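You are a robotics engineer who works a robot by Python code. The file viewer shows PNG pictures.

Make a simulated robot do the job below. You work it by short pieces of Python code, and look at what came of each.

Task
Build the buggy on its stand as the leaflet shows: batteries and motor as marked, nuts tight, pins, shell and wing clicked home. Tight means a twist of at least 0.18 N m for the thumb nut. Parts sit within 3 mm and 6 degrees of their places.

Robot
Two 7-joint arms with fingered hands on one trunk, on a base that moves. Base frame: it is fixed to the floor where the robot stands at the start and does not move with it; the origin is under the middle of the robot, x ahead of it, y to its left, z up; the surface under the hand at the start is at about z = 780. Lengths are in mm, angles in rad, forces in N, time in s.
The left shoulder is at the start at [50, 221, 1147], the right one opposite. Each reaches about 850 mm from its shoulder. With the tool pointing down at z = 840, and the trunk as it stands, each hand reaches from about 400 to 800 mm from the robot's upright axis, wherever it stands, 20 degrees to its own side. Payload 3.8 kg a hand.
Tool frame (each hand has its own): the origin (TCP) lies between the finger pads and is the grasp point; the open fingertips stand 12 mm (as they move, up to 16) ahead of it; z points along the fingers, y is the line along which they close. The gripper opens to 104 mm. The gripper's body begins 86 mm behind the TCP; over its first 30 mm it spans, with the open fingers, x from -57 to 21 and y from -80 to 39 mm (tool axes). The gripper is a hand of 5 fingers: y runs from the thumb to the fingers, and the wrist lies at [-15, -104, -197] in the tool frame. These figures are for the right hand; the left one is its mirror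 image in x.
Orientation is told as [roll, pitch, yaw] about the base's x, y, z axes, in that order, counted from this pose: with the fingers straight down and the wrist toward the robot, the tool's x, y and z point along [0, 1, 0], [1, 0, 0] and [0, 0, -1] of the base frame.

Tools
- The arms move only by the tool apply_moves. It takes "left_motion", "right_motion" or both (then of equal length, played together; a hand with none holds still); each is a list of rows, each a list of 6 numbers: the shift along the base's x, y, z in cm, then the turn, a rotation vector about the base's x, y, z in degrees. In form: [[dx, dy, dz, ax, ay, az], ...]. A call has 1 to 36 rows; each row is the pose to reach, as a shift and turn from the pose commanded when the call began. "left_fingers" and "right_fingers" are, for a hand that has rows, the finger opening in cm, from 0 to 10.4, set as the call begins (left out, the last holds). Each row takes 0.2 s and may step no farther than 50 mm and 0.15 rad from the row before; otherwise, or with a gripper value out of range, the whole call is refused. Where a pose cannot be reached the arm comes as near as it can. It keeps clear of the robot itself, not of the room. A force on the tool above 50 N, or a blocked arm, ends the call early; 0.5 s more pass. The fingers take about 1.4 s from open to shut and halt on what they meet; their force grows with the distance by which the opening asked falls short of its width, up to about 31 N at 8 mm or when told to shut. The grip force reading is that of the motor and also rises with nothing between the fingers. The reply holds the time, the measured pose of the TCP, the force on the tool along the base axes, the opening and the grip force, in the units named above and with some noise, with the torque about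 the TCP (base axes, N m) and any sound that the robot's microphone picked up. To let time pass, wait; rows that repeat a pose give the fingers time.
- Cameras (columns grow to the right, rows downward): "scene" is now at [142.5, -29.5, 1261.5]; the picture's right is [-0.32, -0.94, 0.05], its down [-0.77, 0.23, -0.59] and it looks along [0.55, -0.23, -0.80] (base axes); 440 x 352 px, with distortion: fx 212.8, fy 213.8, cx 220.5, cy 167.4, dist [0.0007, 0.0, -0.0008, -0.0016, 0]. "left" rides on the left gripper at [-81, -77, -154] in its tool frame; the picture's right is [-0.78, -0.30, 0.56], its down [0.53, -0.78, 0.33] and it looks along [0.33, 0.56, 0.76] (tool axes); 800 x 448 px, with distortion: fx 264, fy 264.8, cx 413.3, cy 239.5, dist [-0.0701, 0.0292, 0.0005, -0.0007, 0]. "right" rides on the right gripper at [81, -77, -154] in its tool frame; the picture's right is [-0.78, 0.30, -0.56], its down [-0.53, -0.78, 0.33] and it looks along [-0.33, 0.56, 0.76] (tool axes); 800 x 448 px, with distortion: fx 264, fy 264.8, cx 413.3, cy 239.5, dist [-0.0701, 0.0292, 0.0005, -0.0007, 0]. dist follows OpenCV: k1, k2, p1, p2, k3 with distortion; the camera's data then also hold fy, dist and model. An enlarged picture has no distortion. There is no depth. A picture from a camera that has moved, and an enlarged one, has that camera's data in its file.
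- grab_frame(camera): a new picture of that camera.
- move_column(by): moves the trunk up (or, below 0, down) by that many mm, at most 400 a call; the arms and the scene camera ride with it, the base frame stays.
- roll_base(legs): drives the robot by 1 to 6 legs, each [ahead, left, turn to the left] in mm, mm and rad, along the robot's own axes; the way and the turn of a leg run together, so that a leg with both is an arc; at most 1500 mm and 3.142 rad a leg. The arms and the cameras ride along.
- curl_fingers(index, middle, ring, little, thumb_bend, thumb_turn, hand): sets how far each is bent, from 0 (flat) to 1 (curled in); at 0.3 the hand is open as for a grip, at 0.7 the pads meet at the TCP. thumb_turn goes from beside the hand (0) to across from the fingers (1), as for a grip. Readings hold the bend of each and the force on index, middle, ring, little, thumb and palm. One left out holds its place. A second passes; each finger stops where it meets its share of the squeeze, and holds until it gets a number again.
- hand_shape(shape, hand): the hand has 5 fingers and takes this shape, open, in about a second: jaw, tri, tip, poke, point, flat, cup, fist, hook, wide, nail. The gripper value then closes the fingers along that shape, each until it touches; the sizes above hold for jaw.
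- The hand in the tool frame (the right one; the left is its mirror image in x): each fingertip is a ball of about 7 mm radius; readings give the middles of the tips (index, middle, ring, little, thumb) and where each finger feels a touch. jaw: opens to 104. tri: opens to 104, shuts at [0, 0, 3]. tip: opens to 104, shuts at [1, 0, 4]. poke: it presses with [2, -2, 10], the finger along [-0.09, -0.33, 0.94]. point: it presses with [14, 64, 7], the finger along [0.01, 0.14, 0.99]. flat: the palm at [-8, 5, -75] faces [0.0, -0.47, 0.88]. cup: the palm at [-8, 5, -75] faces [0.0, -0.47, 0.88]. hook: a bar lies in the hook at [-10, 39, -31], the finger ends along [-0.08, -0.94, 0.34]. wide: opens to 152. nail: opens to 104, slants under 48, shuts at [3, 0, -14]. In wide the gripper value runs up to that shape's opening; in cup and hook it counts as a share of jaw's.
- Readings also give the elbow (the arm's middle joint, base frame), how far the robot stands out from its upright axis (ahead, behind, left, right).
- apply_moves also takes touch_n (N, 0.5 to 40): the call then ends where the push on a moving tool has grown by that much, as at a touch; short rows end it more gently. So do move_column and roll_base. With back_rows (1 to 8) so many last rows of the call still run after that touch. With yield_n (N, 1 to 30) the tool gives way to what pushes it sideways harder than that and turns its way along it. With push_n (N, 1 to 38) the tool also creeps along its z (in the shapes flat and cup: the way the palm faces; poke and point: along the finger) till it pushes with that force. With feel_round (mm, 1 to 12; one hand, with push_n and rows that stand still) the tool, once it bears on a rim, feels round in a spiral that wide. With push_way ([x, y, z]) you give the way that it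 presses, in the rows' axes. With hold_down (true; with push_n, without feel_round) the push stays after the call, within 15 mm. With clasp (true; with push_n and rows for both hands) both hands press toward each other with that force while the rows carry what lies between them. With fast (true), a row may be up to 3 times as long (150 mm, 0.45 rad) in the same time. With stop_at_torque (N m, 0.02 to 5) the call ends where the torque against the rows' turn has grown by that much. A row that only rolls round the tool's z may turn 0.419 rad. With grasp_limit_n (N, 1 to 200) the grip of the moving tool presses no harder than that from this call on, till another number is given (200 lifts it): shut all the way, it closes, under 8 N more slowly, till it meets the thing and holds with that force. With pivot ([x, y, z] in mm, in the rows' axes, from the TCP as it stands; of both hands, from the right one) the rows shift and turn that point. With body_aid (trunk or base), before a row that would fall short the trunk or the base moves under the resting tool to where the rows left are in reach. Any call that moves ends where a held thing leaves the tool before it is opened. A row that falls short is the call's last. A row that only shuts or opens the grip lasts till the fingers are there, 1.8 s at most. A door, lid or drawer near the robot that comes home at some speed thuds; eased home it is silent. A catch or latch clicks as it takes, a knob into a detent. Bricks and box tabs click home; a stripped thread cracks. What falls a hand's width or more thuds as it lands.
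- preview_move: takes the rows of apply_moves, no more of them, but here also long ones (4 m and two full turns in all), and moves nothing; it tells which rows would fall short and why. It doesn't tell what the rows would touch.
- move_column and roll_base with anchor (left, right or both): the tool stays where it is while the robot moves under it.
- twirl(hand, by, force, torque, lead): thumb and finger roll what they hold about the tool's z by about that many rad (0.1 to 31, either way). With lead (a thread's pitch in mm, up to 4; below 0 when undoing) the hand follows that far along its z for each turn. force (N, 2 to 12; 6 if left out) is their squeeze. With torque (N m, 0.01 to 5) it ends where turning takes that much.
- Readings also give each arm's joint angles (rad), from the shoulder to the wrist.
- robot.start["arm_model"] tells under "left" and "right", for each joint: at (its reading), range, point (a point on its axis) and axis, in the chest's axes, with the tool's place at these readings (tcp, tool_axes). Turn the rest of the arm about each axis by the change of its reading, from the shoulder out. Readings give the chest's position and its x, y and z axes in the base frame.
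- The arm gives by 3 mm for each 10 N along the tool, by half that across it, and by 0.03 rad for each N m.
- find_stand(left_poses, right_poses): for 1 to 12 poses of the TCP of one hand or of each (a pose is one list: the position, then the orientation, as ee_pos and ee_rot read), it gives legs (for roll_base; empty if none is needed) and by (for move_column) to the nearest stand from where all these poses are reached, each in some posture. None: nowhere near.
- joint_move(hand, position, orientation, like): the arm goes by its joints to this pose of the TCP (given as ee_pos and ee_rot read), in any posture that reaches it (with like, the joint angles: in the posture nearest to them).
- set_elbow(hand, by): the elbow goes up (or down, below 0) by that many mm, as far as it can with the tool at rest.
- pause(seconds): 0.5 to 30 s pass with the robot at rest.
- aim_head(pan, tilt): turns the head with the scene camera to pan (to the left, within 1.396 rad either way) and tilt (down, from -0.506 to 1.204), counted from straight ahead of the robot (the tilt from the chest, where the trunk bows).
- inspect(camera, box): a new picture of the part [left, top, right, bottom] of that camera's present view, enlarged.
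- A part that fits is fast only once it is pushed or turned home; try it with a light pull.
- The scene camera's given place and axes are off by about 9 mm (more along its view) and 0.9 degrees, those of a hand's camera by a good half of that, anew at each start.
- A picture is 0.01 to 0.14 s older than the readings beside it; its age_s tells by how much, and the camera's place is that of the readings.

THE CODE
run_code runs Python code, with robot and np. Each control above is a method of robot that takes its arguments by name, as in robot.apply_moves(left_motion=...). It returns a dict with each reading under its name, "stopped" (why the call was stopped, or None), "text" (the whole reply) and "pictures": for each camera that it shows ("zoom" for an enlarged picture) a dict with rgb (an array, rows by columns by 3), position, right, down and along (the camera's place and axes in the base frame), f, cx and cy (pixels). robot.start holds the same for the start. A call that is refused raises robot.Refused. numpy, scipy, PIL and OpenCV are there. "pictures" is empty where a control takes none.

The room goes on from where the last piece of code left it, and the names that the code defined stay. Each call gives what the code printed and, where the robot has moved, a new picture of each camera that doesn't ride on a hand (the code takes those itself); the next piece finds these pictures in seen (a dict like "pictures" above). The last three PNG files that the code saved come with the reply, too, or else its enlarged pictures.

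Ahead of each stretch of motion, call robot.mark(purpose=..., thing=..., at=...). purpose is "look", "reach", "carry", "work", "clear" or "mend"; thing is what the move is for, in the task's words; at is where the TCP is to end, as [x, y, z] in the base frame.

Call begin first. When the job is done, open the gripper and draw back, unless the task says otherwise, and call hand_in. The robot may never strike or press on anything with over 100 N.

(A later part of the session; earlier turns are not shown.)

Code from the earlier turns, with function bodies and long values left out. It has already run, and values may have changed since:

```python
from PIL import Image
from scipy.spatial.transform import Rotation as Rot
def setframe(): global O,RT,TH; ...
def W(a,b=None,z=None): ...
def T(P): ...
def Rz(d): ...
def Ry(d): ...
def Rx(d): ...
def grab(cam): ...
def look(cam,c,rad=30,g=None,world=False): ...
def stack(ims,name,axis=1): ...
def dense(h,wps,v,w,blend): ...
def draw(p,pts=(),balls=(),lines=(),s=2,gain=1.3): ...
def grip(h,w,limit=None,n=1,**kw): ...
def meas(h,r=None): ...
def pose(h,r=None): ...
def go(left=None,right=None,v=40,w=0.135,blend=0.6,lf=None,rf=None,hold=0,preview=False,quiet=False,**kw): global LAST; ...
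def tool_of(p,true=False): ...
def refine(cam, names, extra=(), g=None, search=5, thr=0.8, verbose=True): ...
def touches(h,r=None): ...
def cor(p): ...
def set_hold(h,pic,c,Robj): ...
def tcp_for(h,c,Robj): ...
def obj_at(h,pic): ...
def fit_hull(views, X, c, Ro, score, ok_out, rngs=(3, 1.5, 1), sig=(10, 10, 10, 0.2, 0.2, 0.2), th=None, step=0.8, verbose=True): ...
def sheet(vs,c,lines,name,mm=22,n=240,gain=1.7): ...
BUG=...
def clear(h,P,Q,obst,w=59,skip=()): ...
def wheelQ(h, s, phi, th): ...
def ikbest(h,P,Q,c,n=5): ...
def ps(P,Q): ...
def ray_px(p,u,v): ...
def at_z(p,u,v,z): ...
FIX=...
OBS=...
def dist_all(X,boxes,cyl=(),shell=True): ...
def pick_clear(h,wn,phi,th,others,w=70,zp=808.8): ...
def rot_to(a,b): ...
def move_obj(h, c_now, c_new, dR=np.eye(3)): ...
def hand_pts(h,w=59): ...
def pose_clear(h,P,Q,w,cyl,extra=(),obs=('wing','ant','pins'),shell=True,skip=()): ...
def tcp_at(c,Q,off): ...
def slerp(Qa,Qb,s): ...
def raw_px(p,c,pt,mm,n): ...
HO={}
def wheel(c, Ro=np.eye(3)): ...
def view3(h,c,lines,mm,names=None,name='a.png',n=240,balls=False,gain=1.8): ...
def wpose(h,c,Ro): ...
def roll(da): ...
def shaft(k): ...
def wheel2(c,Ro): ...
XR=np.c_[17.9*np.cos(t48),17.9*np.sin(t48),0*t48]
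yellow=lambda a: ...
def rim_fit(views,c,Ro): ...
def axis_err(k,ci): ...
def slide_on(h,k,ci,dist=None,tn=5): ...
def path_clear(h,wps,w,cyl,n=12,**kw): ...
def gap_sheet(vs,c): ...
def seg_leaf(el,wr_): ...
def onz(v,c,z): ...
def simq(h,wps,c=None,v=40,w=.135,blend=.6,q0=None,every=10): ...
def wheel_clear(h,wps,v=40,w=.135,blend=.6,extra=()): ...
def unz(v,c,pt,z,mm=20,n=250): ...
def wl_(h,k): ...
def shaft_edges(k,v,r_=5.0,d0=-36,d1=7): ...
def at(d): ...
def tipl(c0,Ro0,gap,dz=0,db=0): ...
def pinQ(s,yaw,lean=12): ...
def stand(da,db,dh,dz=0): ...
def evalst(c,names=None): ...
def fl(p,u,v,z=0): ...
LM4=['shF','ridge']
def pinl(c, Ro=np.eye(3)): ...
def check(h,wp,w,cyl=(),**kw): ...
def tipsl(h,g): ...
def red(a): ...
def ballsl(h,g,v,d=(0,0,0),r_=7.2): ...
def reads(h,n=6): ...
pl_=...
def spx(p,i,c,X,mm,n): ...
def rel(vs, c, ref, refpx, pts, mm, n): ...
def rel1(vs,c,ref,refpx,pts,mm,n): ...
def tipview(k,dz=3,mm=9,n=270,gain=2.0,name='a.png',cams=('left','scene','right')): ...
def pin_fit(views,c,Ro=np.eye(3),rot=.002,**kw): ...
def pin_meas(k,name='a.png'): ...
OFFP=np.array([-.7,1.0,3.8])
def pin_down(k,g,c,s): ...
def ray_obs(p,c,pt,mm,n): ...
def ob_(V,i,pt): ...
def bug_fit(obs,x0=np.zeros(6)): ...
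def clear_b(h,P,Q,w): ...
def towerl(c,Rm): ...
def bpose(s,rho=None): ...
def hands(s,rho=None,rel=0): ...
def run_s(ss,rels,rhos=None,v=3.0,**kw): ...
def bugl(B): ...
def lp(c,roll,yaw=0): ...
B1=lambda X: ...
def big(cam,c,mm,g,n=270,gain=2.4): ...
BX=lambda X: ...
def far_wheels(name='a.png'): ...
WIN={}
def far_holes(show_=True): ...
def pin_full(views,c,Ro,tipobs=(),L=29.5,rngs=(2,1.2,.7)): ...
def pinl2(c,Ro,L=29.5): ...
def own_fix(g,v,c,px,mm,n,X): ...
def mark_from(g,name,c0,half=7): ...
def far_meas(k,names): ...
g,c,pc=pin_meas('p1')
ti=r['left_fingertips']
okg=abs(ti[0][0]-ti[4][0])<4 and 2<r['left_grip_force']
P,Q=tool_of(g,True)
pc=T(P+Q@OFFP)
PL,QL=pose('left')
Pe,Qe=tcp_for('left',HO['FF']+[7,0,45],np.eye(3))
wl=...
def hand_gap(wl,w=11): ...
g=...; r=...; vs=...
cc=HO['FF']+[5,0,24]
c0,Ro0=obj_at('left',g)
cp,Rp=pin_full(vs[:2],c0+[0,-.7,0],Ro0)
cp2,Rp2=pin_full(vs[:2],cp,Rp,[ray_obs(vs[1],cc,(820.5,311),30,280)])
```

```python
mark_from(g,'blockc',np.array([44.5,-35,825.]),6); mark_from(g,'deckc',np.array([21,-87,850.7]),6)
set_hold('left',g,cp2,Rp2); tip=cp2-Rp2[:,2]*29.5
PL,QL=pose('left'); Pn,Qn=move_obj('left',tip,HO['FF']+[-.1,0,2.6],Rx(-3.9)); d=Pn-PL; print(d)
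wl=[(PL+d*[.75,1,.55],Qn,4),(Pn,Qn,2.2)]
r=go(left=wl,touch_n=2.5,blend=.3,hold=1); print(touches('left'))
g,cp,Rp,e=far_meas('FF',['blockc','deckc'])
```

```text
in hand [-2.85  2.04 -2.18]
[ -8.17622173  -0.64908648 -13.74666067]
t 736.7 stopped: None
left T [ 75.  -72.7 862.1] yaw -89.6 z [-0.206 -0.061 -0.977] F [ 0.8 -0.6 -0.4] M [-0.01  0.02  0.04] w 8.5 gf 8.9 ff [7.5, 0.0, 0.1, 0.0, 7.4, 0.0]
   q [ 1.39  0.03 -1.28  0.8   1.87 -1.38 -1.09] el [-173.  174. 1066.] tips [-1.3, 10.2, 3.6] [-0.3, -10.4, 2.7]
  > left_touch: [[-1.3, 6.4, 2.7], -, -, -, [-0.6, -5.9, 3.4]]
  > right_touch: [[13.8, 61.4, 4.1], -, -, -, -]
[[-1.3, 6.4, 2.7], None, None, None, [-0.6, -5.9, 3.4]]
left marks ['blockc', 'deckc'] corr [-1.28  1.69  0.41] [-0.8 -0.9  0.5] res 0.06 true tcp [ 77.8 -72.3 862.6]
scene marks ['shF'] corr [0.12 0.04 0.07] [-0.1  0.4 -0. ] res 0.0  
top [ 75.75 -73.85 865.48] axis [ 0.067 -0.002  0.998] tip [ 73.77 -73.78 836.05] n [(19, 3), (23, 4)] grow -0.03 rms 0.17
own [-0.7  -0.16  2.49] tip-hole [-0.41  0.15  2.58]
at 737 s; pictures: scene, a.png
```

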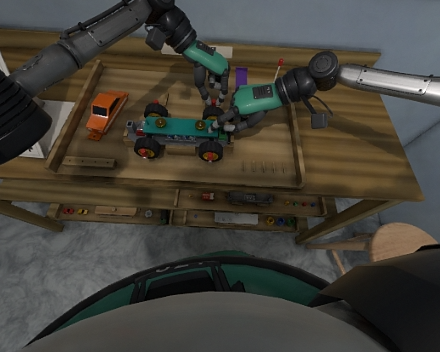

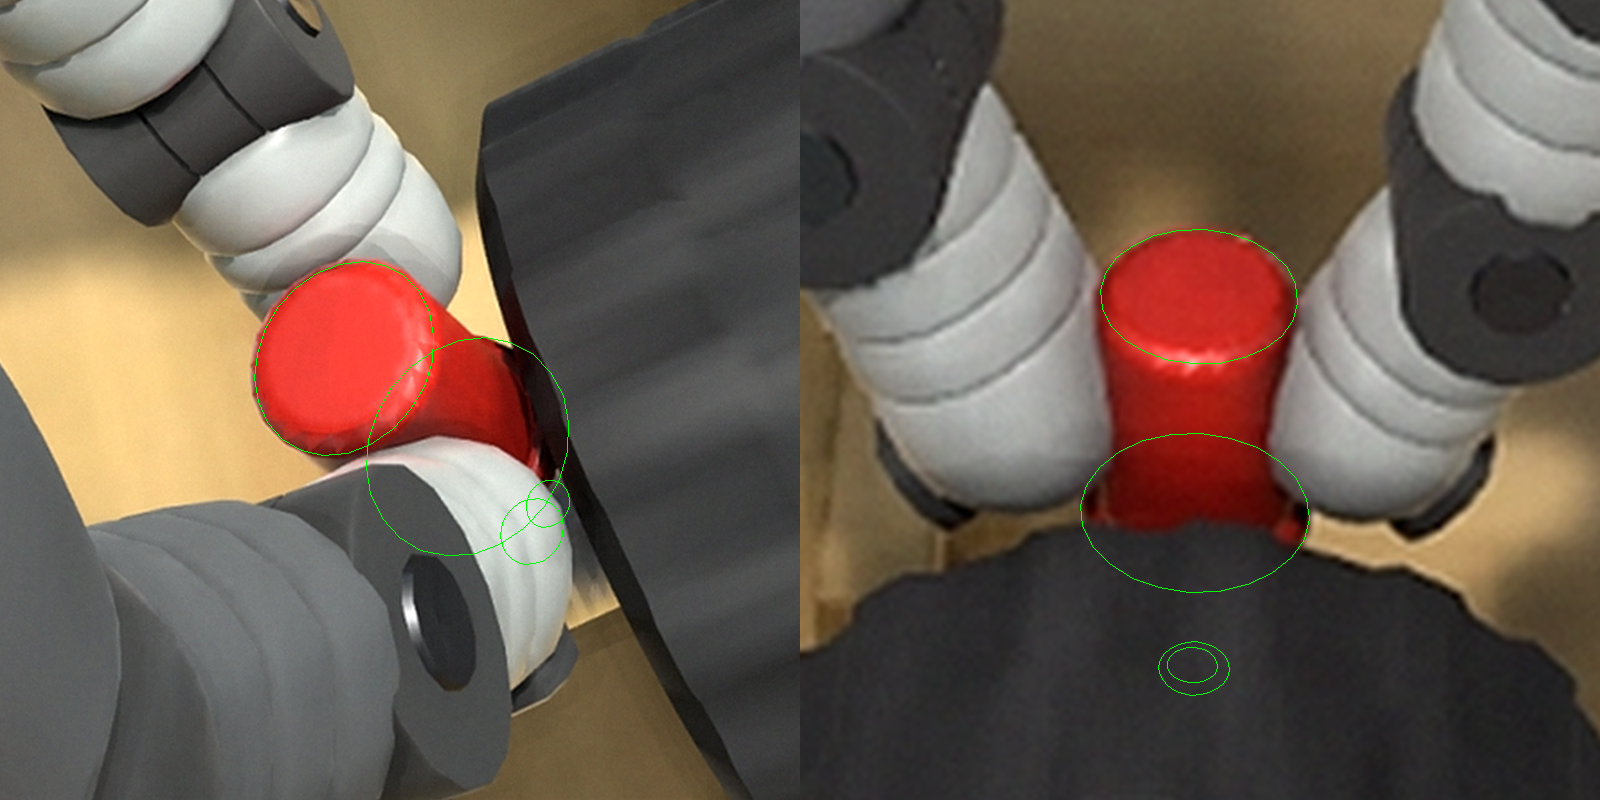

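```python
import inspect as _i
P,Q=pose('left'); print(P)
robot.mark(purpose='carry',thing='pin into the front far axle hole',at=W(P+[0.4,0,-9.5]).tolist())
r=go(left=[(P+[0.4,0,-1.5],Q,6),(P+[0.4,0,-9.5],Q,6)],blend=0.3,touch_n=3)
g,cp,Rp,e=far_meas('FF',['blockc','deckc'])
```

```text
[ 76.28563809 -73.53927208 862.223069  ]
t 737.5 stopped: None
left T [ 76.3 -73.2 854.4] yaw -89.6 z [-0.206 -0.061 -0.977] F [ 0.3 -0.2  2.1] M [-0.01 -0.03  0.06] w 8.4 gf 8.7 ff [8.0, 0.0, 0.1, 0.0, 7.8, 0.0]
   q [ 1.38  0.01 -1.28  0.76  1.87 -1.38 -1.11] el [-170.  168. 1062.] tips [-1.3, 10.2, 3.6] [-0.3, -10.4, 2.7]
  > left_touch: [[-1.1, 6.4, 2.7], -, -, -, [0.3, -6.4, 2.8]]
  > right_touch: [[14.1, 62.3, 3.9], -, -, -, -]
left marks ['blockc', 'deckc'] corr [-2.05  0.25  0.29] [-0.1 -1.   0.2] res 0.03 true tcp [ 79.  -72.5 854.9]
scene marks ['shF'] corr [0.11 0.03 0.07] [-0.1  0.3 -0. ] res 0.0  
top [ 76.79 -73.6  858.75] axis [0.051 0.037 0.998] tip [ 75.28 -74.68 829.31] n [(18, 2), (18, 1)] grow -0.01 rms 0.15
own [ 0.49 -0.41 -5.14] tip-hole [ 0.62  0.37 -4.15]
at 738 s; pictures: scene, a.png
```

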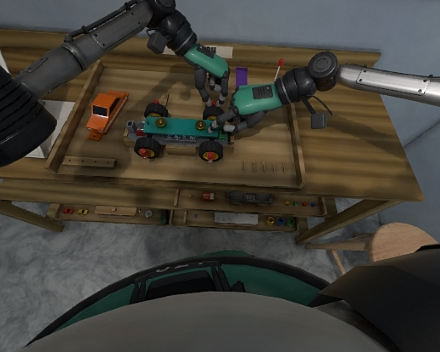

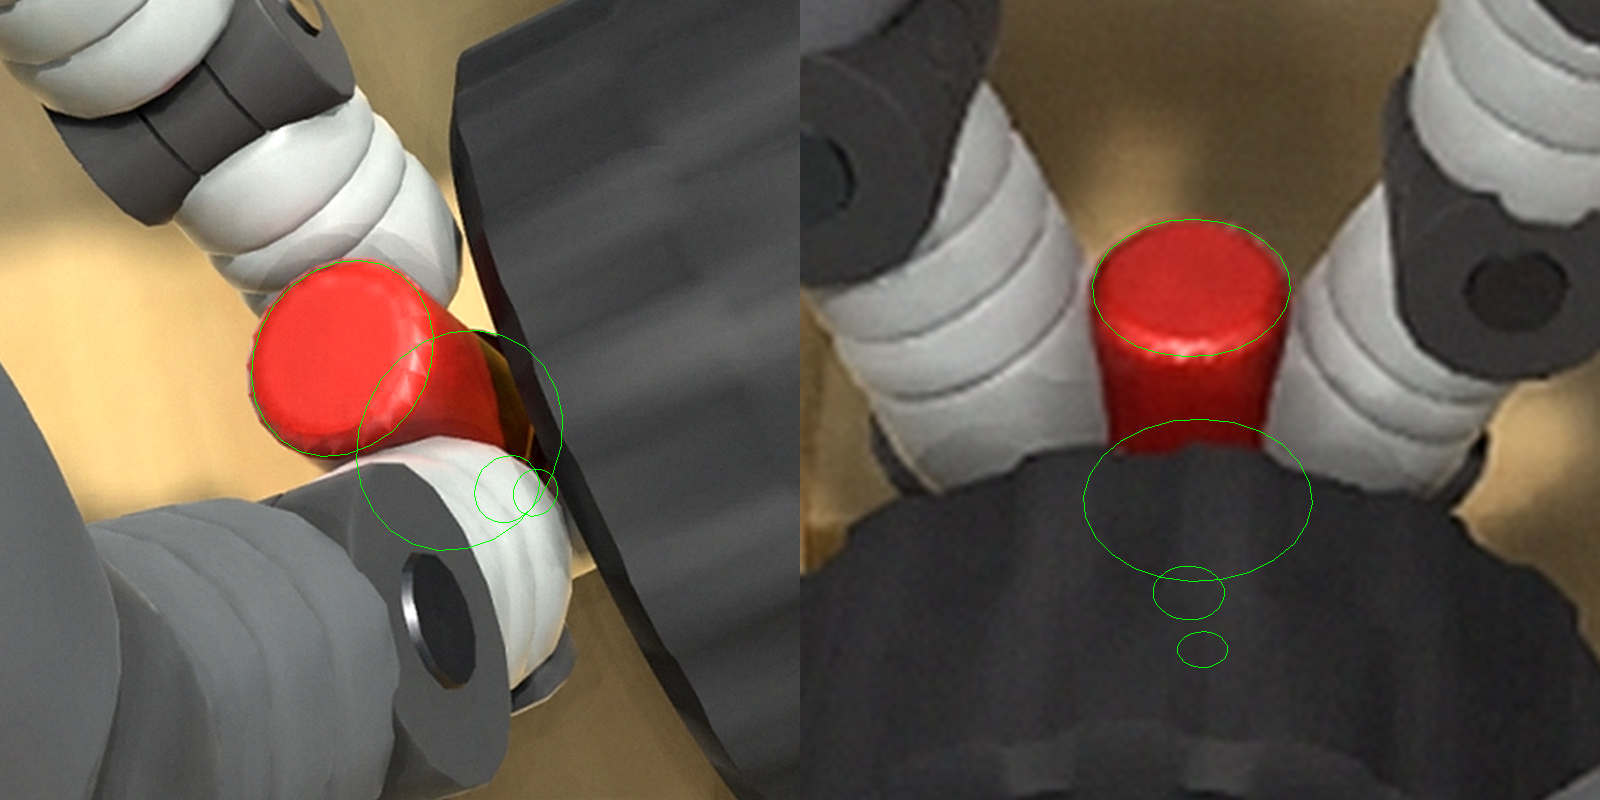

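```python
P,Q=pose('left'); print(P)
robot.mark(purpose='work',thing='press the last pin home',at=W(P+[0,0,-14.5]).tolist())
r=go(left=[(P+[0,0,-14.5],Q,1.6)],touch_n=16,grasp_limit_n=22)
print(r['text'][-900:])
g,cp,Rp,e=far_meas('FF',['blockc','deckc'])
```

```text
[ 76.68563809 -73.53927208 852.723069  ]
t 740.1 stopped: None
left T [ 76.2 -74.2 845.1] yaw -89.7 z [-0.203 -0.064 -0.977] F [-1.5  1.4 12.4] M [ 0.02  0.01 -0.01] w 8.2 gf 21.8 ff [21.7, 0.0, 0.0, 0.0, 22.8, 0.0]
   q [ 1.36 -0.   -1.27  0.74  1.86 -1.37 -1.14] el [-171.  164. 1060.] tips [-0.7, 8.2, 2.8] [-0.3, -10.4, 2.7]
  > left_touch: [[-0.7, 6.3, 3.3], -, -, -, [0.5, -5.8, 3.2]]
  > right_touch: [[13.6, 61.1, 4.2], -, -, -, -]
  > heard: snap
rce: [0.1, -0.4, 17.9]
right_still pressing with: 18
right_torque: [1.05, 0.0, -0.04]
right_grip_width: 96.0
right_grip_force: 0.1
right_shape: point
right_bend: [0.29, 1.0, 1.0, 1.0, 0.98, 0.87]
right_finger forces: [18.1, 0.1, 0.0, 0.1, 0.0, 0.0]
right_fingertips: [[13.7, 62.0, -0.4], [-11.0, -7.3, -57.7], [-24.7, -8.6, -62.6], [-37.0, -9.8, -66.6], [17.9, 31.2, -27.3]]
right_touch: [[13.6, 61.1, 4.2], -, -, -, -]
right_joint angles: [1.246, 1.197, -1.492, 1.902, 2.197, -0.688, -1.234]
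right_elbow: [57.3, -574.4, 1096.0]
left joints allow a turn about the tool's z of: [0.175, -2.793]
trunk travel left (down, up): [-227.0, 229.0]
robot x, y, heading: [-66.0, -74.7, -0.084]
stands out: [650.0, 376.0, 337.0, 550.0]
chest position: [-60.9, -78.4, 1155.6]
chest axes: [[0.9872, -0.0852, -0.1347], [0.0859, 0.9963, -0.0006], [0.1343, -0.011, 0.9909]]
head pan, tilt: [-0.202, 0.948]
heard: snap
left marks ['blockc', 'deckc'] corr [-0.59  1.44  0.08] [-0.6 -0.4  0.8] res 0.1 true tcp [ 78.9 -73.  844.8]
scene marks ['shF'] corr [0.1  0.01 0.06] [-0.   0.3  0. ] res 0.0  
top [ 76.82 -74.35 849.17] axis [-0.042  0.     0.999] tip [ 78.04 -74.36 819.7 ] n [(17, 0), (17, 0)] grow 0.02 rms 0.16
own [  0.4   -0.9  -15.21] tip-hole [  0.68  -0.4  -13.73]
at 740 s; pictures: scene, a.png
```

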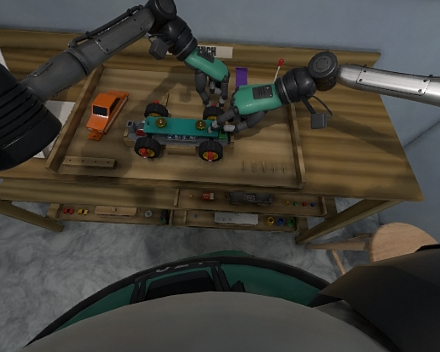

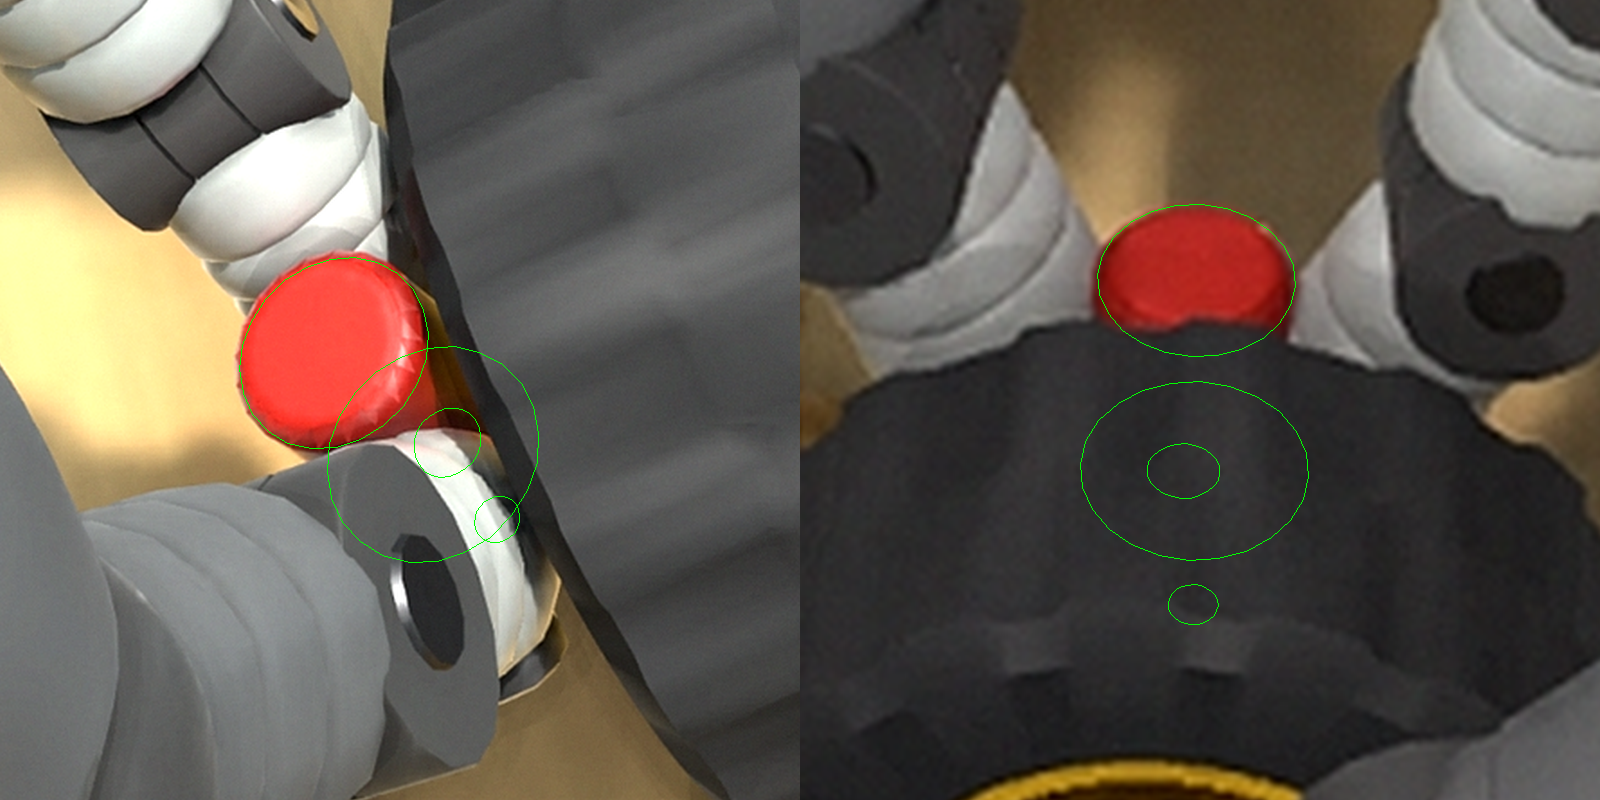

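```python
P,Q=pose('left'); print(P)
robot.mark(purpose='work',thing='light pull on the last pin',at=W(P+[0,0,10]).tolist())
r=go(left=[(P+[0,0,10.0],Q,4)],hold=2)
g,cp,Rp,e=far_meas('FF',['blockc','deckc'])
```

```text
[ 76.19882741 -74.15077965 845.1       ]
t 741.6 stopped: None
left T [ 76.6 -73.2 847.6] yaw -89.6 z [-0.204 -0.059 -0.977] F [-0.3 -0.7 -2. ] M [ 0.01  0.   -0.01] w 7.9 gf 21.9 ff [20.1, 0.1, 0.1, 0.0, 19.8, 0.0]
   q [ 1.37  0.01 -1.27  0.76  1.85 -1.38 -1.12] el [-172.  169. 1060.] tips [-0.7, 8.2, 2.8] [-0.3, -10.4, 2.7]
  > left_touch: [[-1.2, 5.5, 2.8], -, -, -, [0.3, -6.6, 2.3]]
  > right_touch: [[14.9, 61.0, 3.8], -, -, -, -]
left marks ['blockc', 'deckc'] corr [-1.84  2.15  0.64] [-0.9 -1.   0.4] res 0.08 true tcp [ 78.6 -72.3 847.9]
scene marks ['shF'] corr [0.11 0.02 0.07] [-0.1  0.3  0. ] res 0.0  
top [ 76.55 -73.73 850.71] axis [-0.048  0.002  0.999] tip [ 77.96 -73.8  821.24] n [(18, 0), (16, 0)] grow 0.09 rms 0.18
own [  0.11  -0.15 -12.15] tip-hole [  0.39   0.26 -12.19]
at 742 s; pictures: scene, a.png
```

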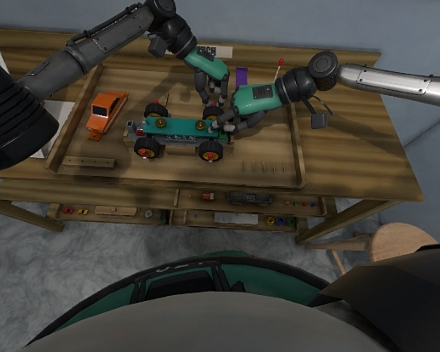

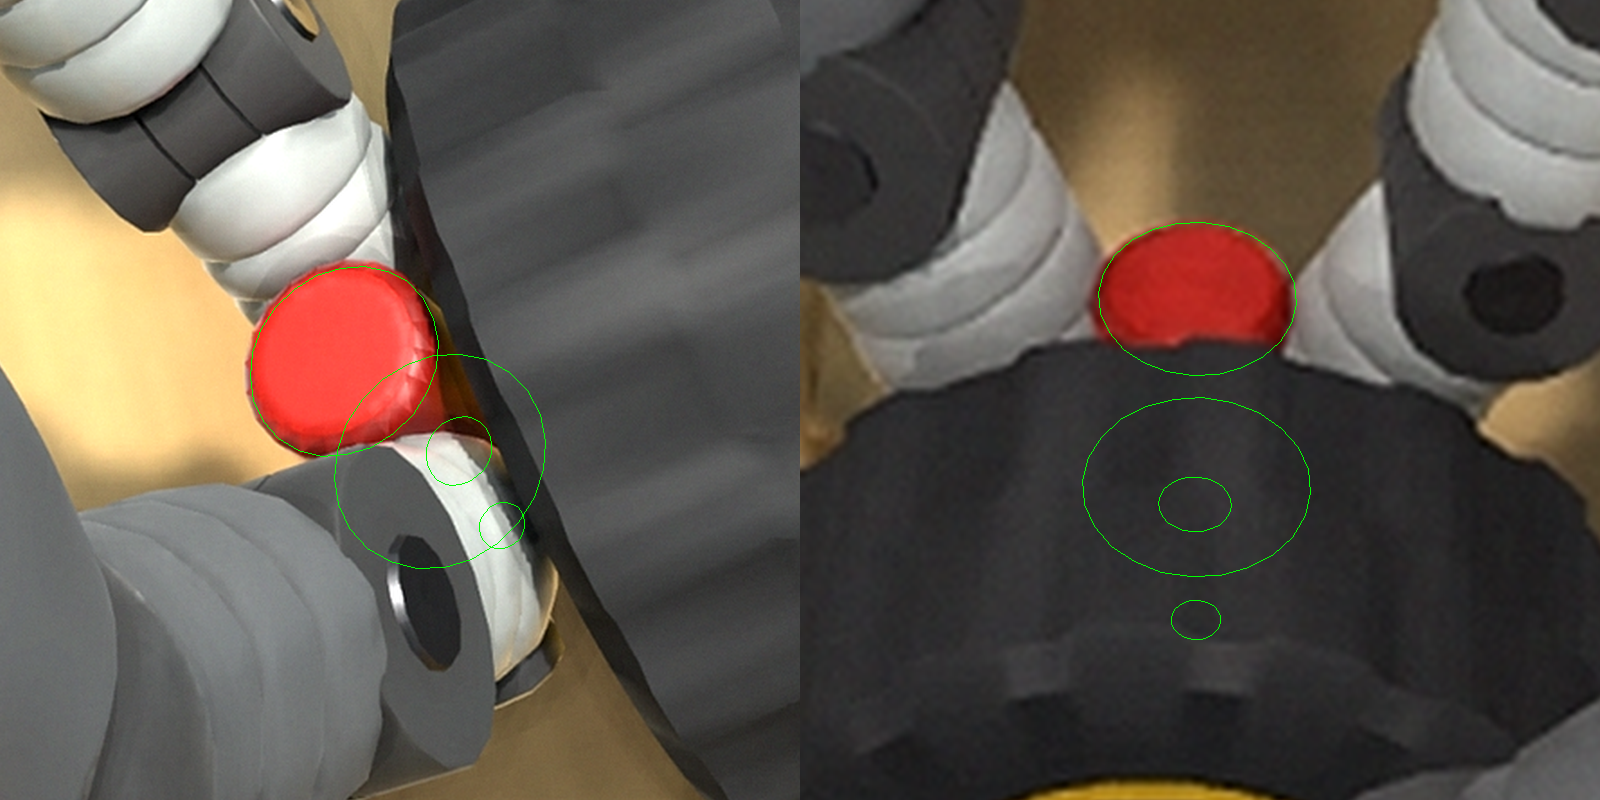

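```python
P,Q=pose('left')
robot.mark(purpose='work',thing='push the front far wheel up to its collar',at=W(P+[-5.5,0,-0.5]).tolist())
r=grip('left',22)
r=go(left=[(P+[-5.5,0,-0.5],Q,1.2)],touch_n=3)
gs=refine('scene',LM4); g=refine('left',['blockc','deckc'],thr=.75)
c=np.array([55,-74,845.])
vs=[look('left',c,45,g),look('scene',c,45,gs),look('right',c,45)]
sheet([v for v in vs if v],c,[],'a.png',42,300,2.0)
```

```text
t 743.1 stopped: None
left T [ 76.2 -72.7 848.7] yaw -89.7 z [-0.203 -0.062 -0.977] F [0.3 0.2 0. ] M [-0.01  0.01  0.  ] w 22.0 gf 0.0 ff [0.1, 0.0, 0.0, 0.1, 0.0, 0.1]
   q [ 1.37  0.01 -1.27  0.76  1.85 -1.38 -1.12] el [-171.  168. 1060.] tips [-0.1, 18.2, 4.6] [0.0, -19.5, 3.4]
  > right_touch: [[14.1, 62.3, 3.0], -, -, -, -]
t 744.8 stopped: None
left T [ 71.9 -73.3 847.4] yaw -89.7 z [-0.203 -0.062 -0.977] F [1.1 0.3 0.7] M [ 0.01  0.03 -0.01] w 22.0 gf 0.1 ff [0.3, 0.1, 0.0, 0.0, 0.2, 0.1]
   q [ 1.36  0.04 -1.27  0.81  1.85 -1.37 -1.1 ] el [-172.  178. 1054.] tips [-0.1, 18.2, 4.6] [0.0, -19.5, 3.4]
  > right_touch: [[14.3, 62.6, 3.2], -, -, -, -]
scene marks ['shF'] corr [0.11 0.02 0.07] [-0.1  0.3  0. ] res 0.0  
left marks ['blockc', 'deckc'] corr [-2.23  0.68  0.49] [-0.2 -1.   1. ] res 0.16 true tcp [ 74.  -72.1 848.7]
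at 745 s; pictures: scene, a.png
```

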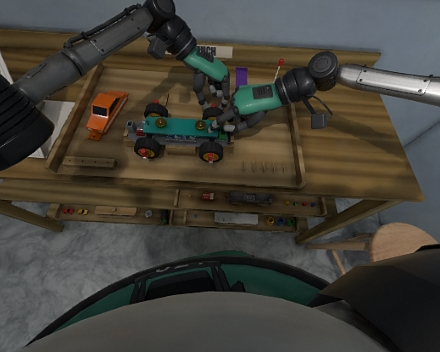

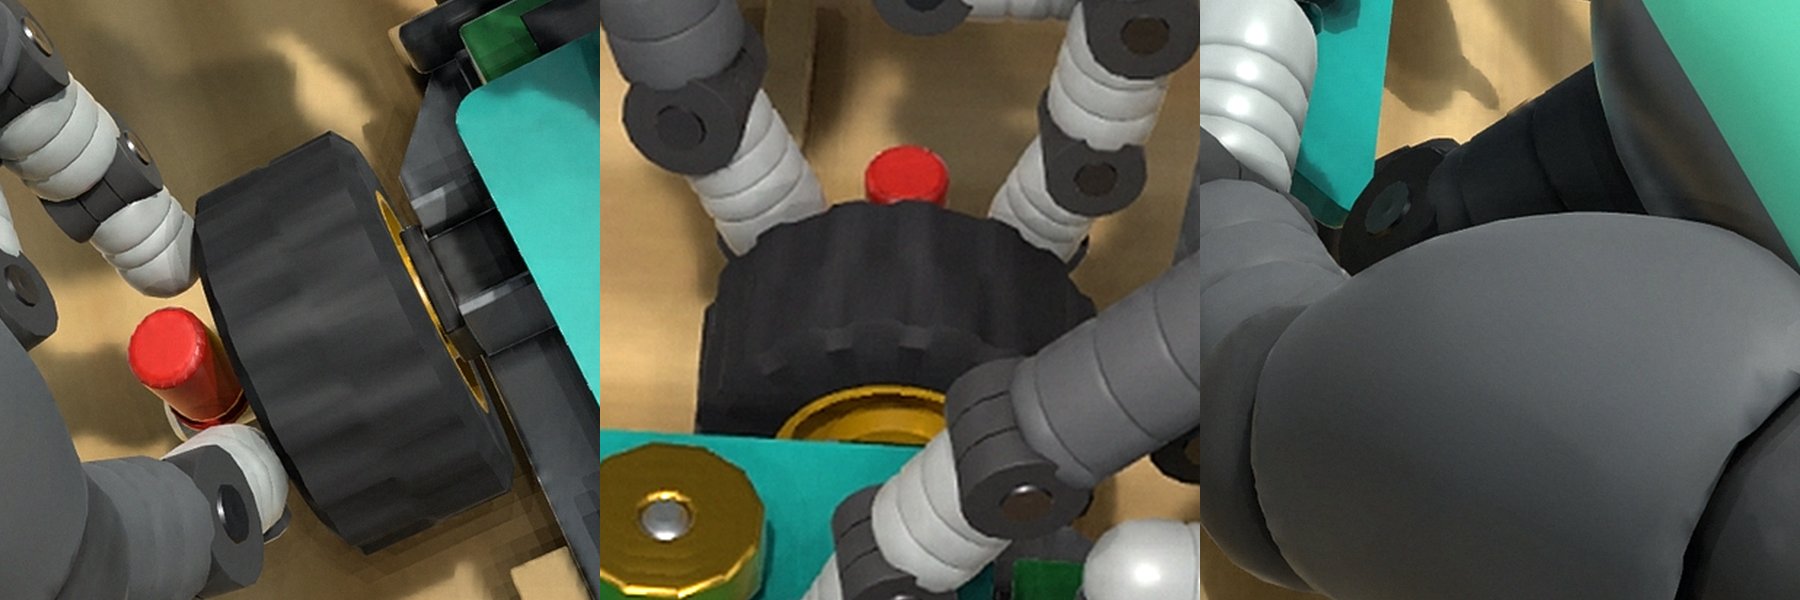

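```python
c=np.array([42,-74,838.])
v1=look('left',c,24,g); 
c0=np.array([HO['FN'][0]+116.2,HO['FF'][1],827.7]); v=look('scene',c0+[10,0,8],40,gs)
cc,Ro=fit_hull([v],XR,c0,Ry(-90),yellow,lambda col:col.max()<60,rngs=(3,1.5,.9),sig=(3,3,3,.02,.02,.02),th=(.4,.2),step=.7,verbose=True); print(onz(v,cc,827.7),WIN)
def ringa(a,b,z,r,n=40):
    t=np.linspace(0,2*np.pi,n); return W(np.stack([np.full(n,a),b+r*np.cos(t),z+r*np.sin(t)],1))
stack([sheet([v1],c,[],None,22,400,3.0),sheet([v],c0+[10,0,8],[],None,36,400,2.5)],'a.png')
```

```text
fit [ 40.75 -73.97 826.22] axis [-1.    -0.018 -0.003] rot [  1.  -90.2   0.5] n [36] rms 0.03
[ 39.49818495 -74.03532293 827.7       ] {'RF': array([ 41.3419482,  75.9469723, 827.7      ]), 'FF': array([ 43.23286462, -73.94240629, 827.7       ])}
at 745 s; pictures: a.png
```

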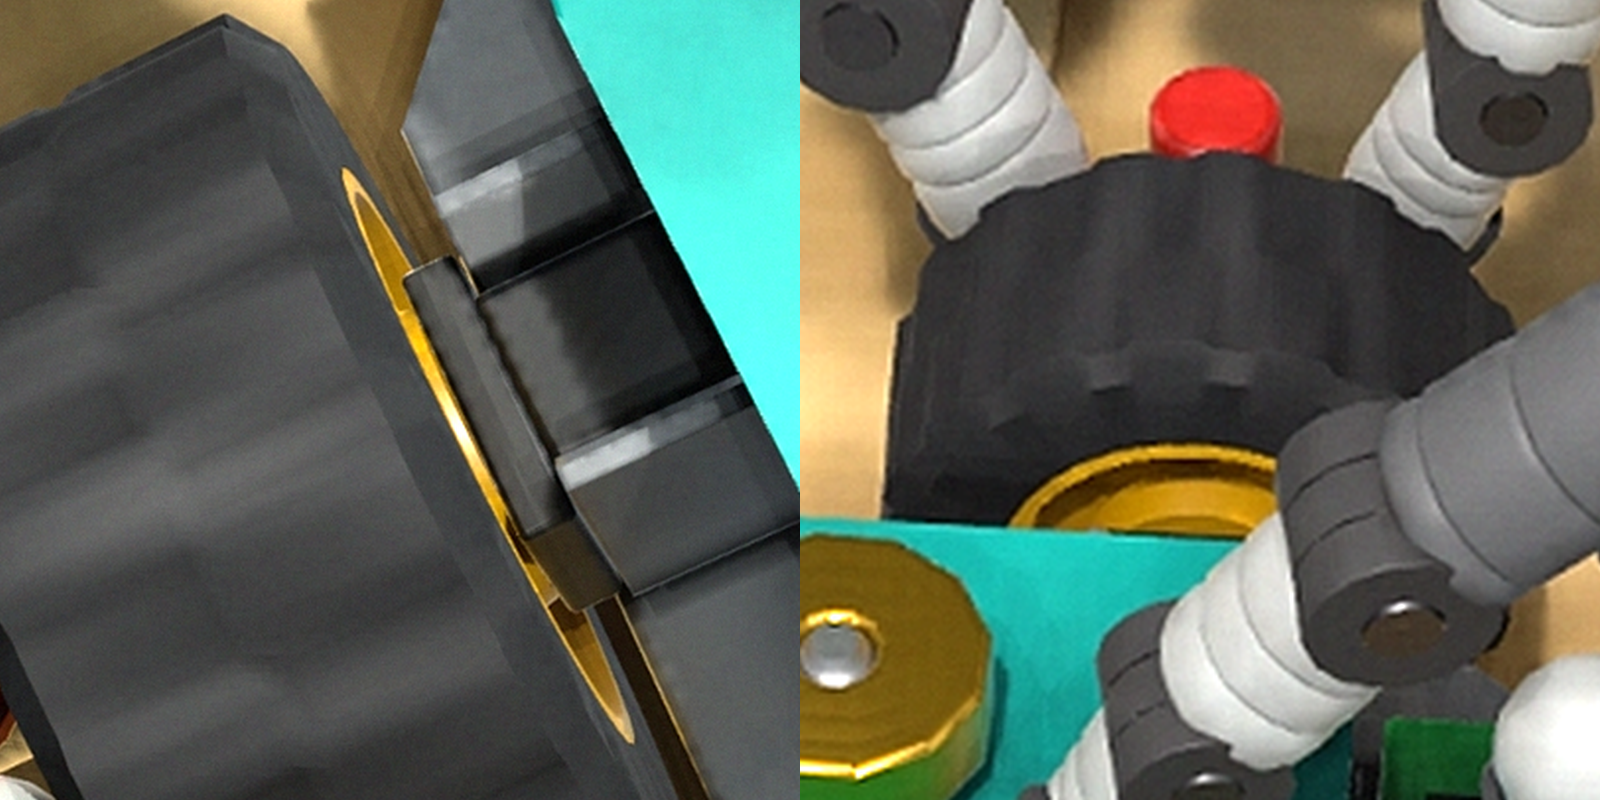

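```python
gr=grab('right'); gl=grab('left'); print(T(cor(gr)['position']).round(),T(cor(gl)['position']).round(),T(cor(gs)['position']).round())
ims=[big('right',np.array([-45,-74,838.]),36,gr,300,2.6),big('scene',np.array([-62,-74,836.]),36,gs,300,2.6),big('scene',np.array([-62,76,836.]),36,gs,300,2.6)]
stack(ims,'a.png')
Image.fromarray(np.concatenate([np.array(draw(gr,s=1.2,gain=1.6)),np.array(draw(gl,s=1.2,gain=1.6))],1)).save('b.png')
```

```text
[ -68. -249.  960.] [  25.   18. 1014.] [-325.  -94. 1259.]
at 745 s; pictures: a.png, b.png
```

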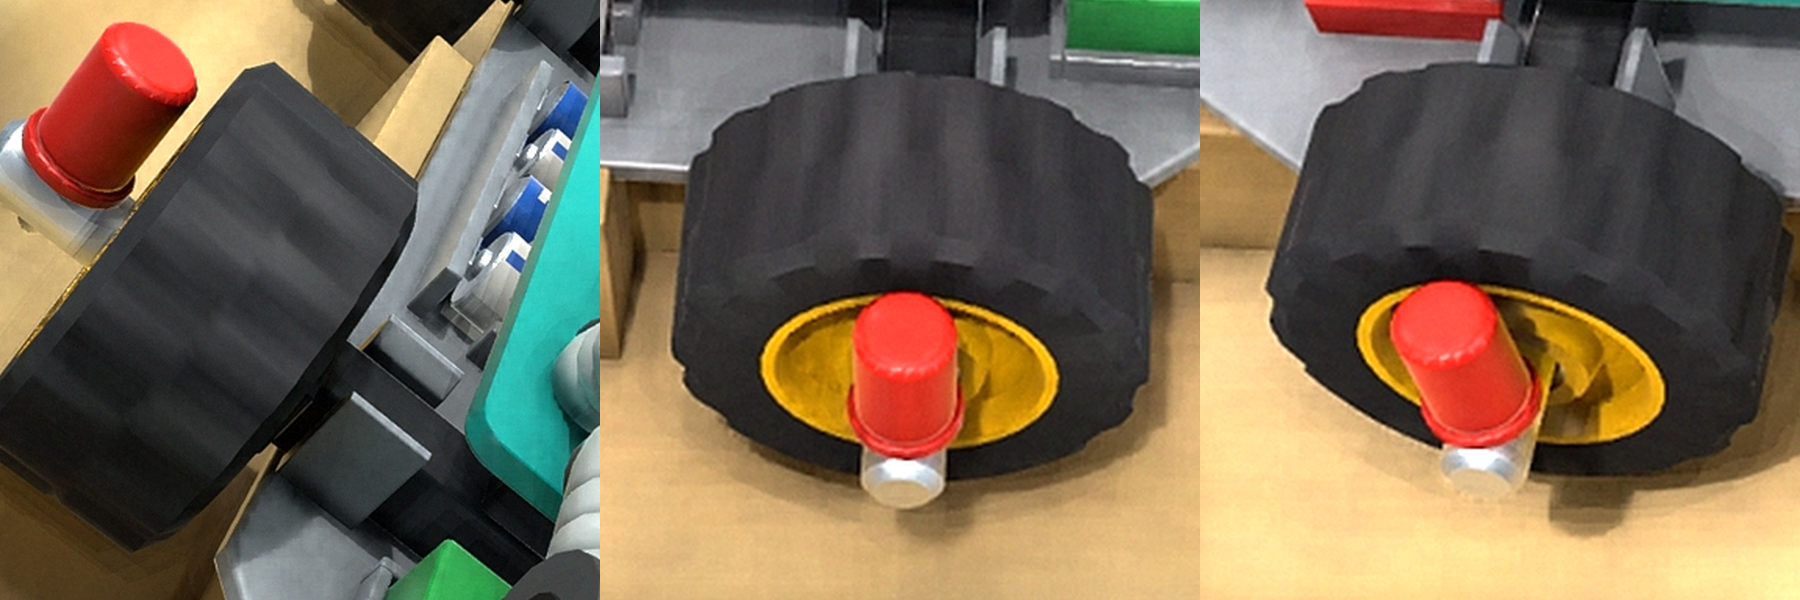

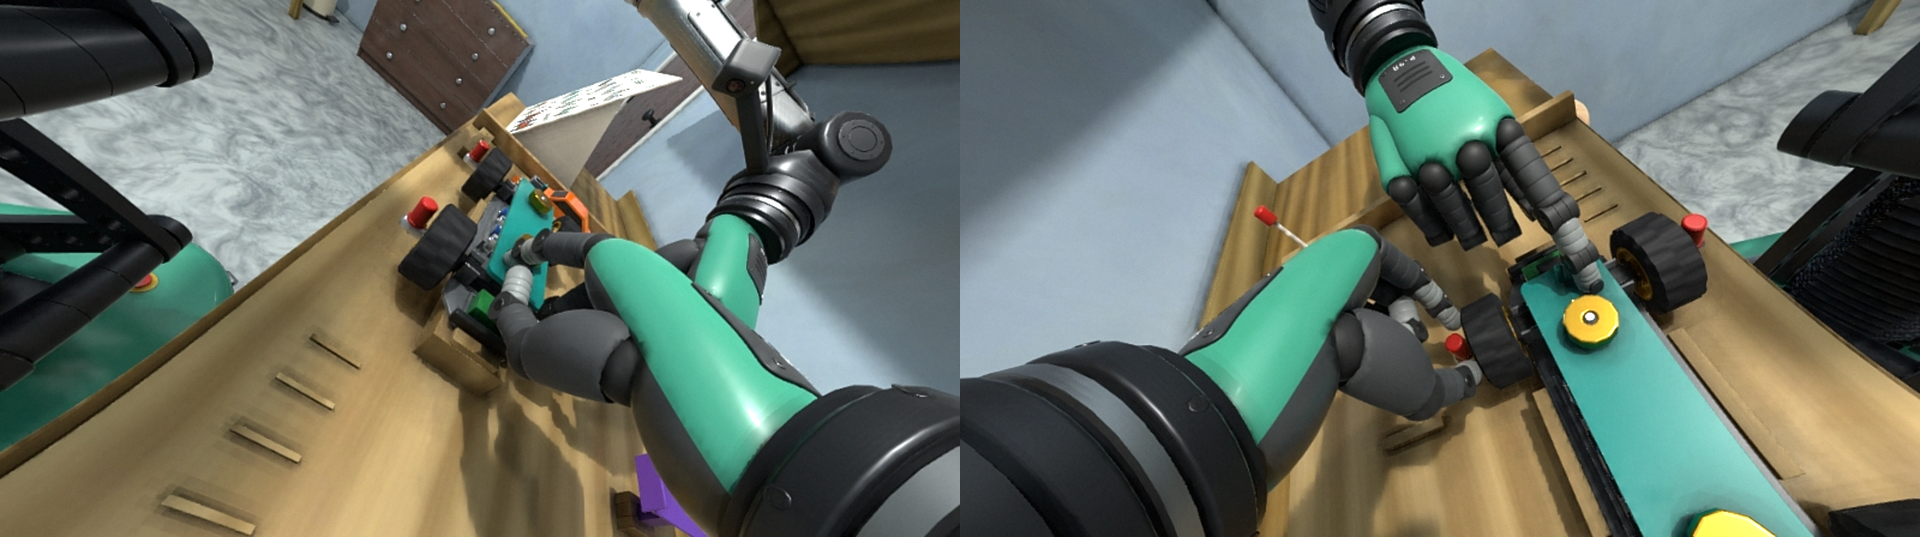

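```python
gl=refine('left',['blockc','deckc'],thr=.75)
ims=[big('left',np.array([-40,-74,830.]),22,gl,300,3.2),big('left',np.array([-40,76,830.]),22,gl,300,3.2),big('left',np.array([41,76,830.]),22,gl,300,3.2)]
stack(ims,'a.png')
for k,a0,R_ in (('FN',-40,Ry(90)),('FF',40.5,Ry(-90))):
    c0=np.array([a0,HO[k][1],827.7]); v=look('left',c0,36,gl)
    try:
        cc,Ro=fit_hull([v],XR,c0,R_,yellow,lambda col:col.max()<60,rngs=(3,1.5,.9),sig=(3,3,.3,.01,.01,.01),th=(.4,.2),step=.7)
    except Exception as e: print(k,e)
for k in ('FN','RN'):
    c0=HO[k]+[9,0,-5.9]; v=look('scene',c0,36,gs); cc,Ro=fit_hull([v],XR,c0,Ry(-90),yellow,lambda col:col.max()<90,rngs=(3,1.5,.9),sig=(3,3,3,.02,.02,.02),th=(.4,.2),step=.7); 
    c=HO[k]+[0,0,18]; vv=look('scene',c,26,gs); cp,_=pin_fit([vv],c,verbose=False)
    print(k,'rim',onz(v,cc,827.7).round(1),'pin',onz(vv,cp,851.6).round(1),'raw',cp.round(1))
```

```text
left marks ['blockc', 'deckc'] corr [-2.22  0.73  0.64] [-0.3 -1.   0.8] res 0.12 true tcp [ 74.  -72.2 848.6]
fit [-40.61 -75.12 827.77] axis [1.    0.017 0.006] rot [-0.8 89.7  0.7] n [23] rms 0.08
fit [ 40.46 -80.08 827.7 ] axis [-0.999 -0.014 -0.04 ] rot [  0.6 -92.3   0.7] n [41] rms 0.12
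fit [-72.61 -75.75 836.77] axis [-1.    -0.011  0.018] rot [  1.  -88.9   0. ] n [119] rms 0.12
FN rim [-67.2 -75.4 827.7] pin [-75.1 -75.4 851.6] raw [-74.2 -75.3 850.1]
fit [-71.57  72.56 836.83] axis [-1.     0.003  0.018] rot [  0.  -89.   -0.3] n [113] rms 0.1
RN rim [-66.1  76.2 827.7] pin [-74.1  76.3 851.6] raw [-74.5  76.  852.3]
at 745 s; pictures: a.png
```

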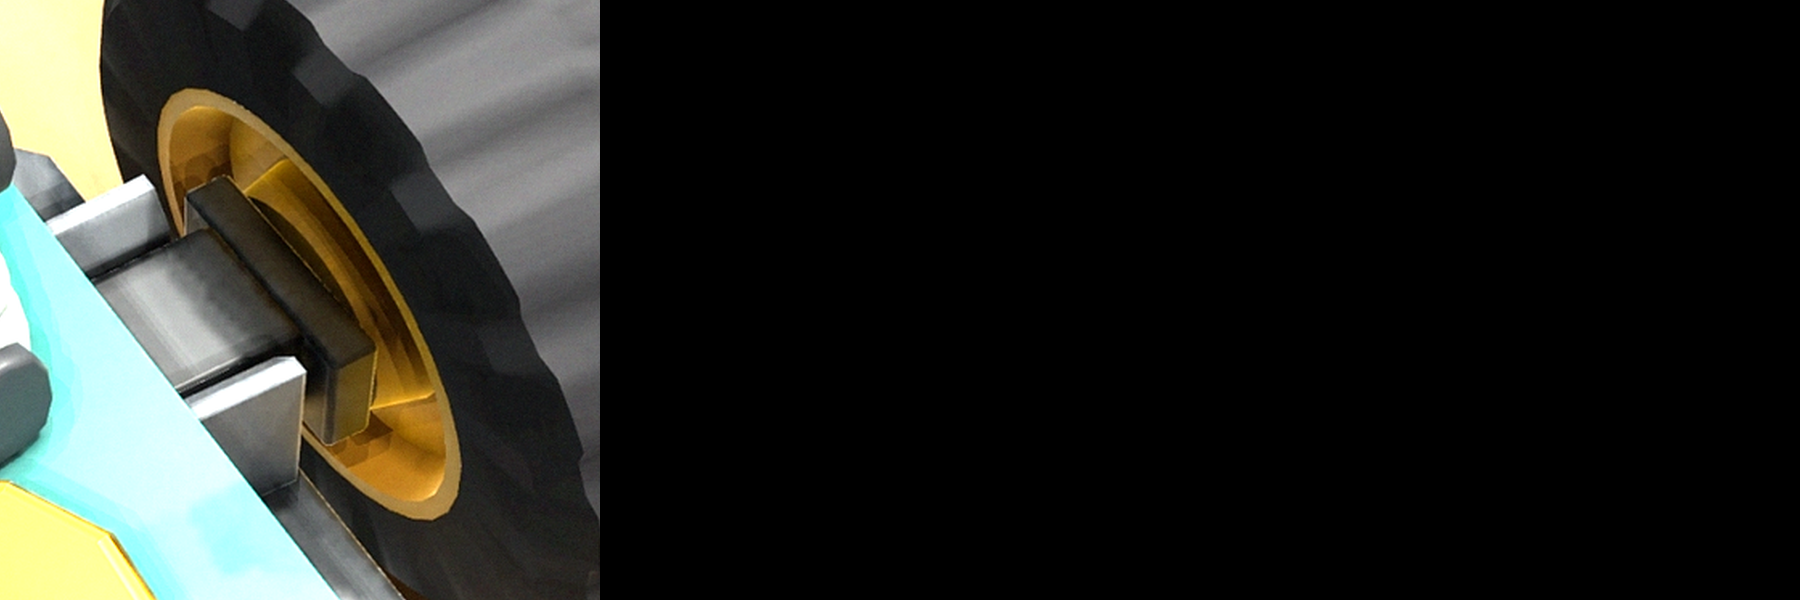

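```python
c=np.array([42,-74,838.])
for pt in [(402,273),(449,256),(527,537),(575,518),(557,462),(478,297)]:
    print(pt,unz(v1,c,pt,836,22,400).round(1))
print('rim ends',[unz(v1,c,pt,827.7,22,400).round(1) for pt in [(344,167),(633,743)]])
c2=np.array([-40,-74,830.]); v2=look('left',c2,22*1.15,gl)
for pt in [(224,177),(190,193),(376,348),(338,368),(372,428),(328,444)]:
    print(pt,unz(v2,c2,pt,836,22,300).round(1))
sheet([v2],c2,[],'a.png',18,500,3.5);
```

```text
(402, 273) [ 39.2 -82.3 836. ]
(449, 256) [ 36.4 -82.  836. ]
(527, 537) [ 38.9 -64.5 836. ]
(575, 518) [ 36.1 -64.4 836. ]
(557, 462) [ 35.8 -67.8 836. ]
(478, 297) [ 35.9 -78.9 836. ]
rim ends [array([ 40.5, -95.3, 827.7]), array([ 38.9, -55. , 827.7])]
(224, 177) [-39.4 -82.7 836. ]
(190, 193) [-36.8 -82.7 836. ]
(376, 348) [-39.7 -65.3 836. ]
(338, 368) [-36.9 -65.2 836. ]
(372, 428) [-36.  -60.1 836. ]
(328, 444) [-33.1 -60.4 836. ]
at 745 s; pictures: a.png
```

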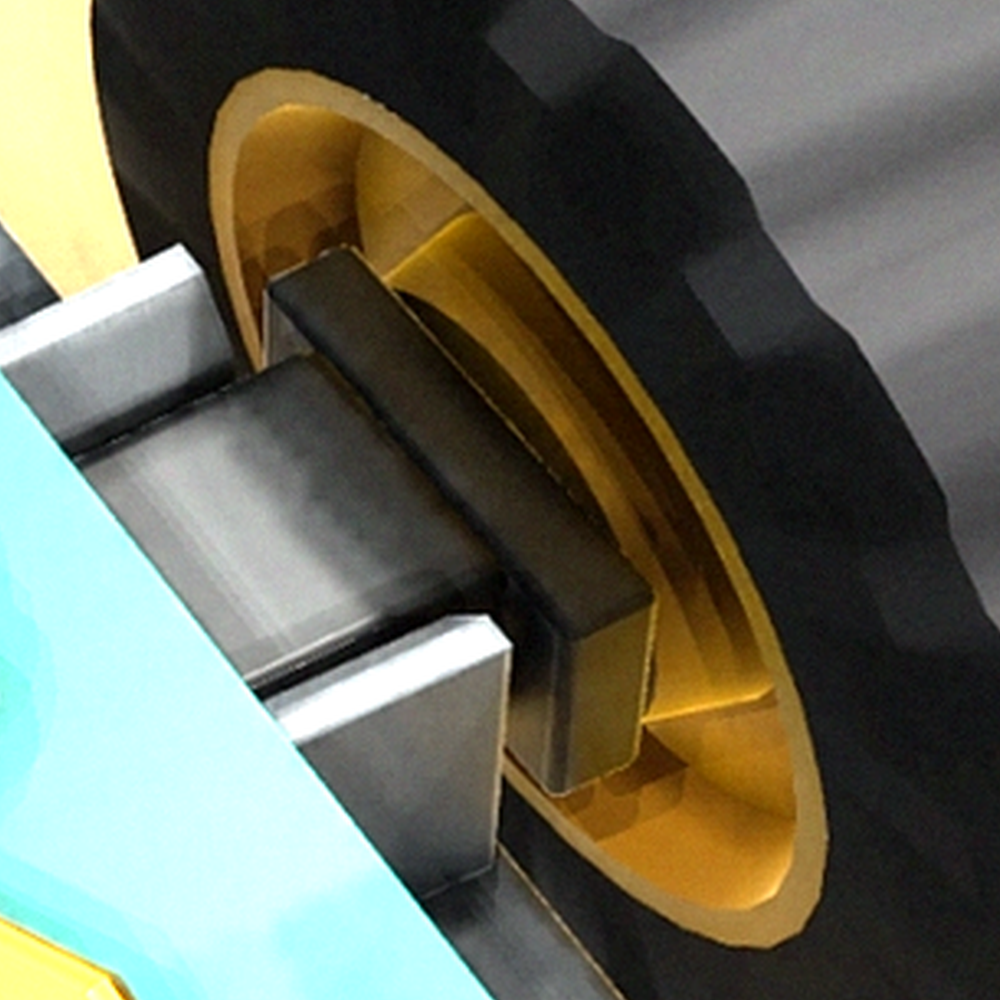

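```python
c=np.array([74,218,815.]); v=look('scene',c,105,gs)
im1=sheet([v],c,[],None,100,450,1.8)
c3=np.array([189,-147,825.]); v3=look('scene',c3,70,gs); im2=sheet([v3],c3,[],None,65,450,2.0)
stack([im1,im2],'a.png')
print(OBS, FIX, BUG)
```

```text
{'wing': [((142, -167, 831), (236, -127, 850)), ((175, -158, 790), (203, -136, 835))], 'ant': [((184, -247, 790), (197, -235, 908)), ((178, -254, 790), (203, -228, 810))], 'pins': [((-96, 156, 790), (-74, 274, 804)), ((-92, 163, 790), (-78, 267, 823))]} [((-137, -900, 740), (320, 900, 791.4)), ((300, -900, 790), (340, 900, 860)), ((-128, 278, 790), (285, 290, 836)), ((-128, -290, 790), (285, -278, 836)), ((113, 68, 790), (167, 74, 801)), ((113, -52, 790), (167, -46, 801)), ((-75, 333, 790), (120, 600, 1050))] [((-36, -125, 790), (36, 135, 824)), ((-24, -89, 824), (24, 89, 851)), ((-45, -36, 790), (45, 36, 827)), ((-13, -60, 851), (13, 60, 864)), ((-27, -131, 790), (27, 144, 827)), ((-10, 117, 824), (10, 132, 850))]
at 745 s; pictures: a.png
```

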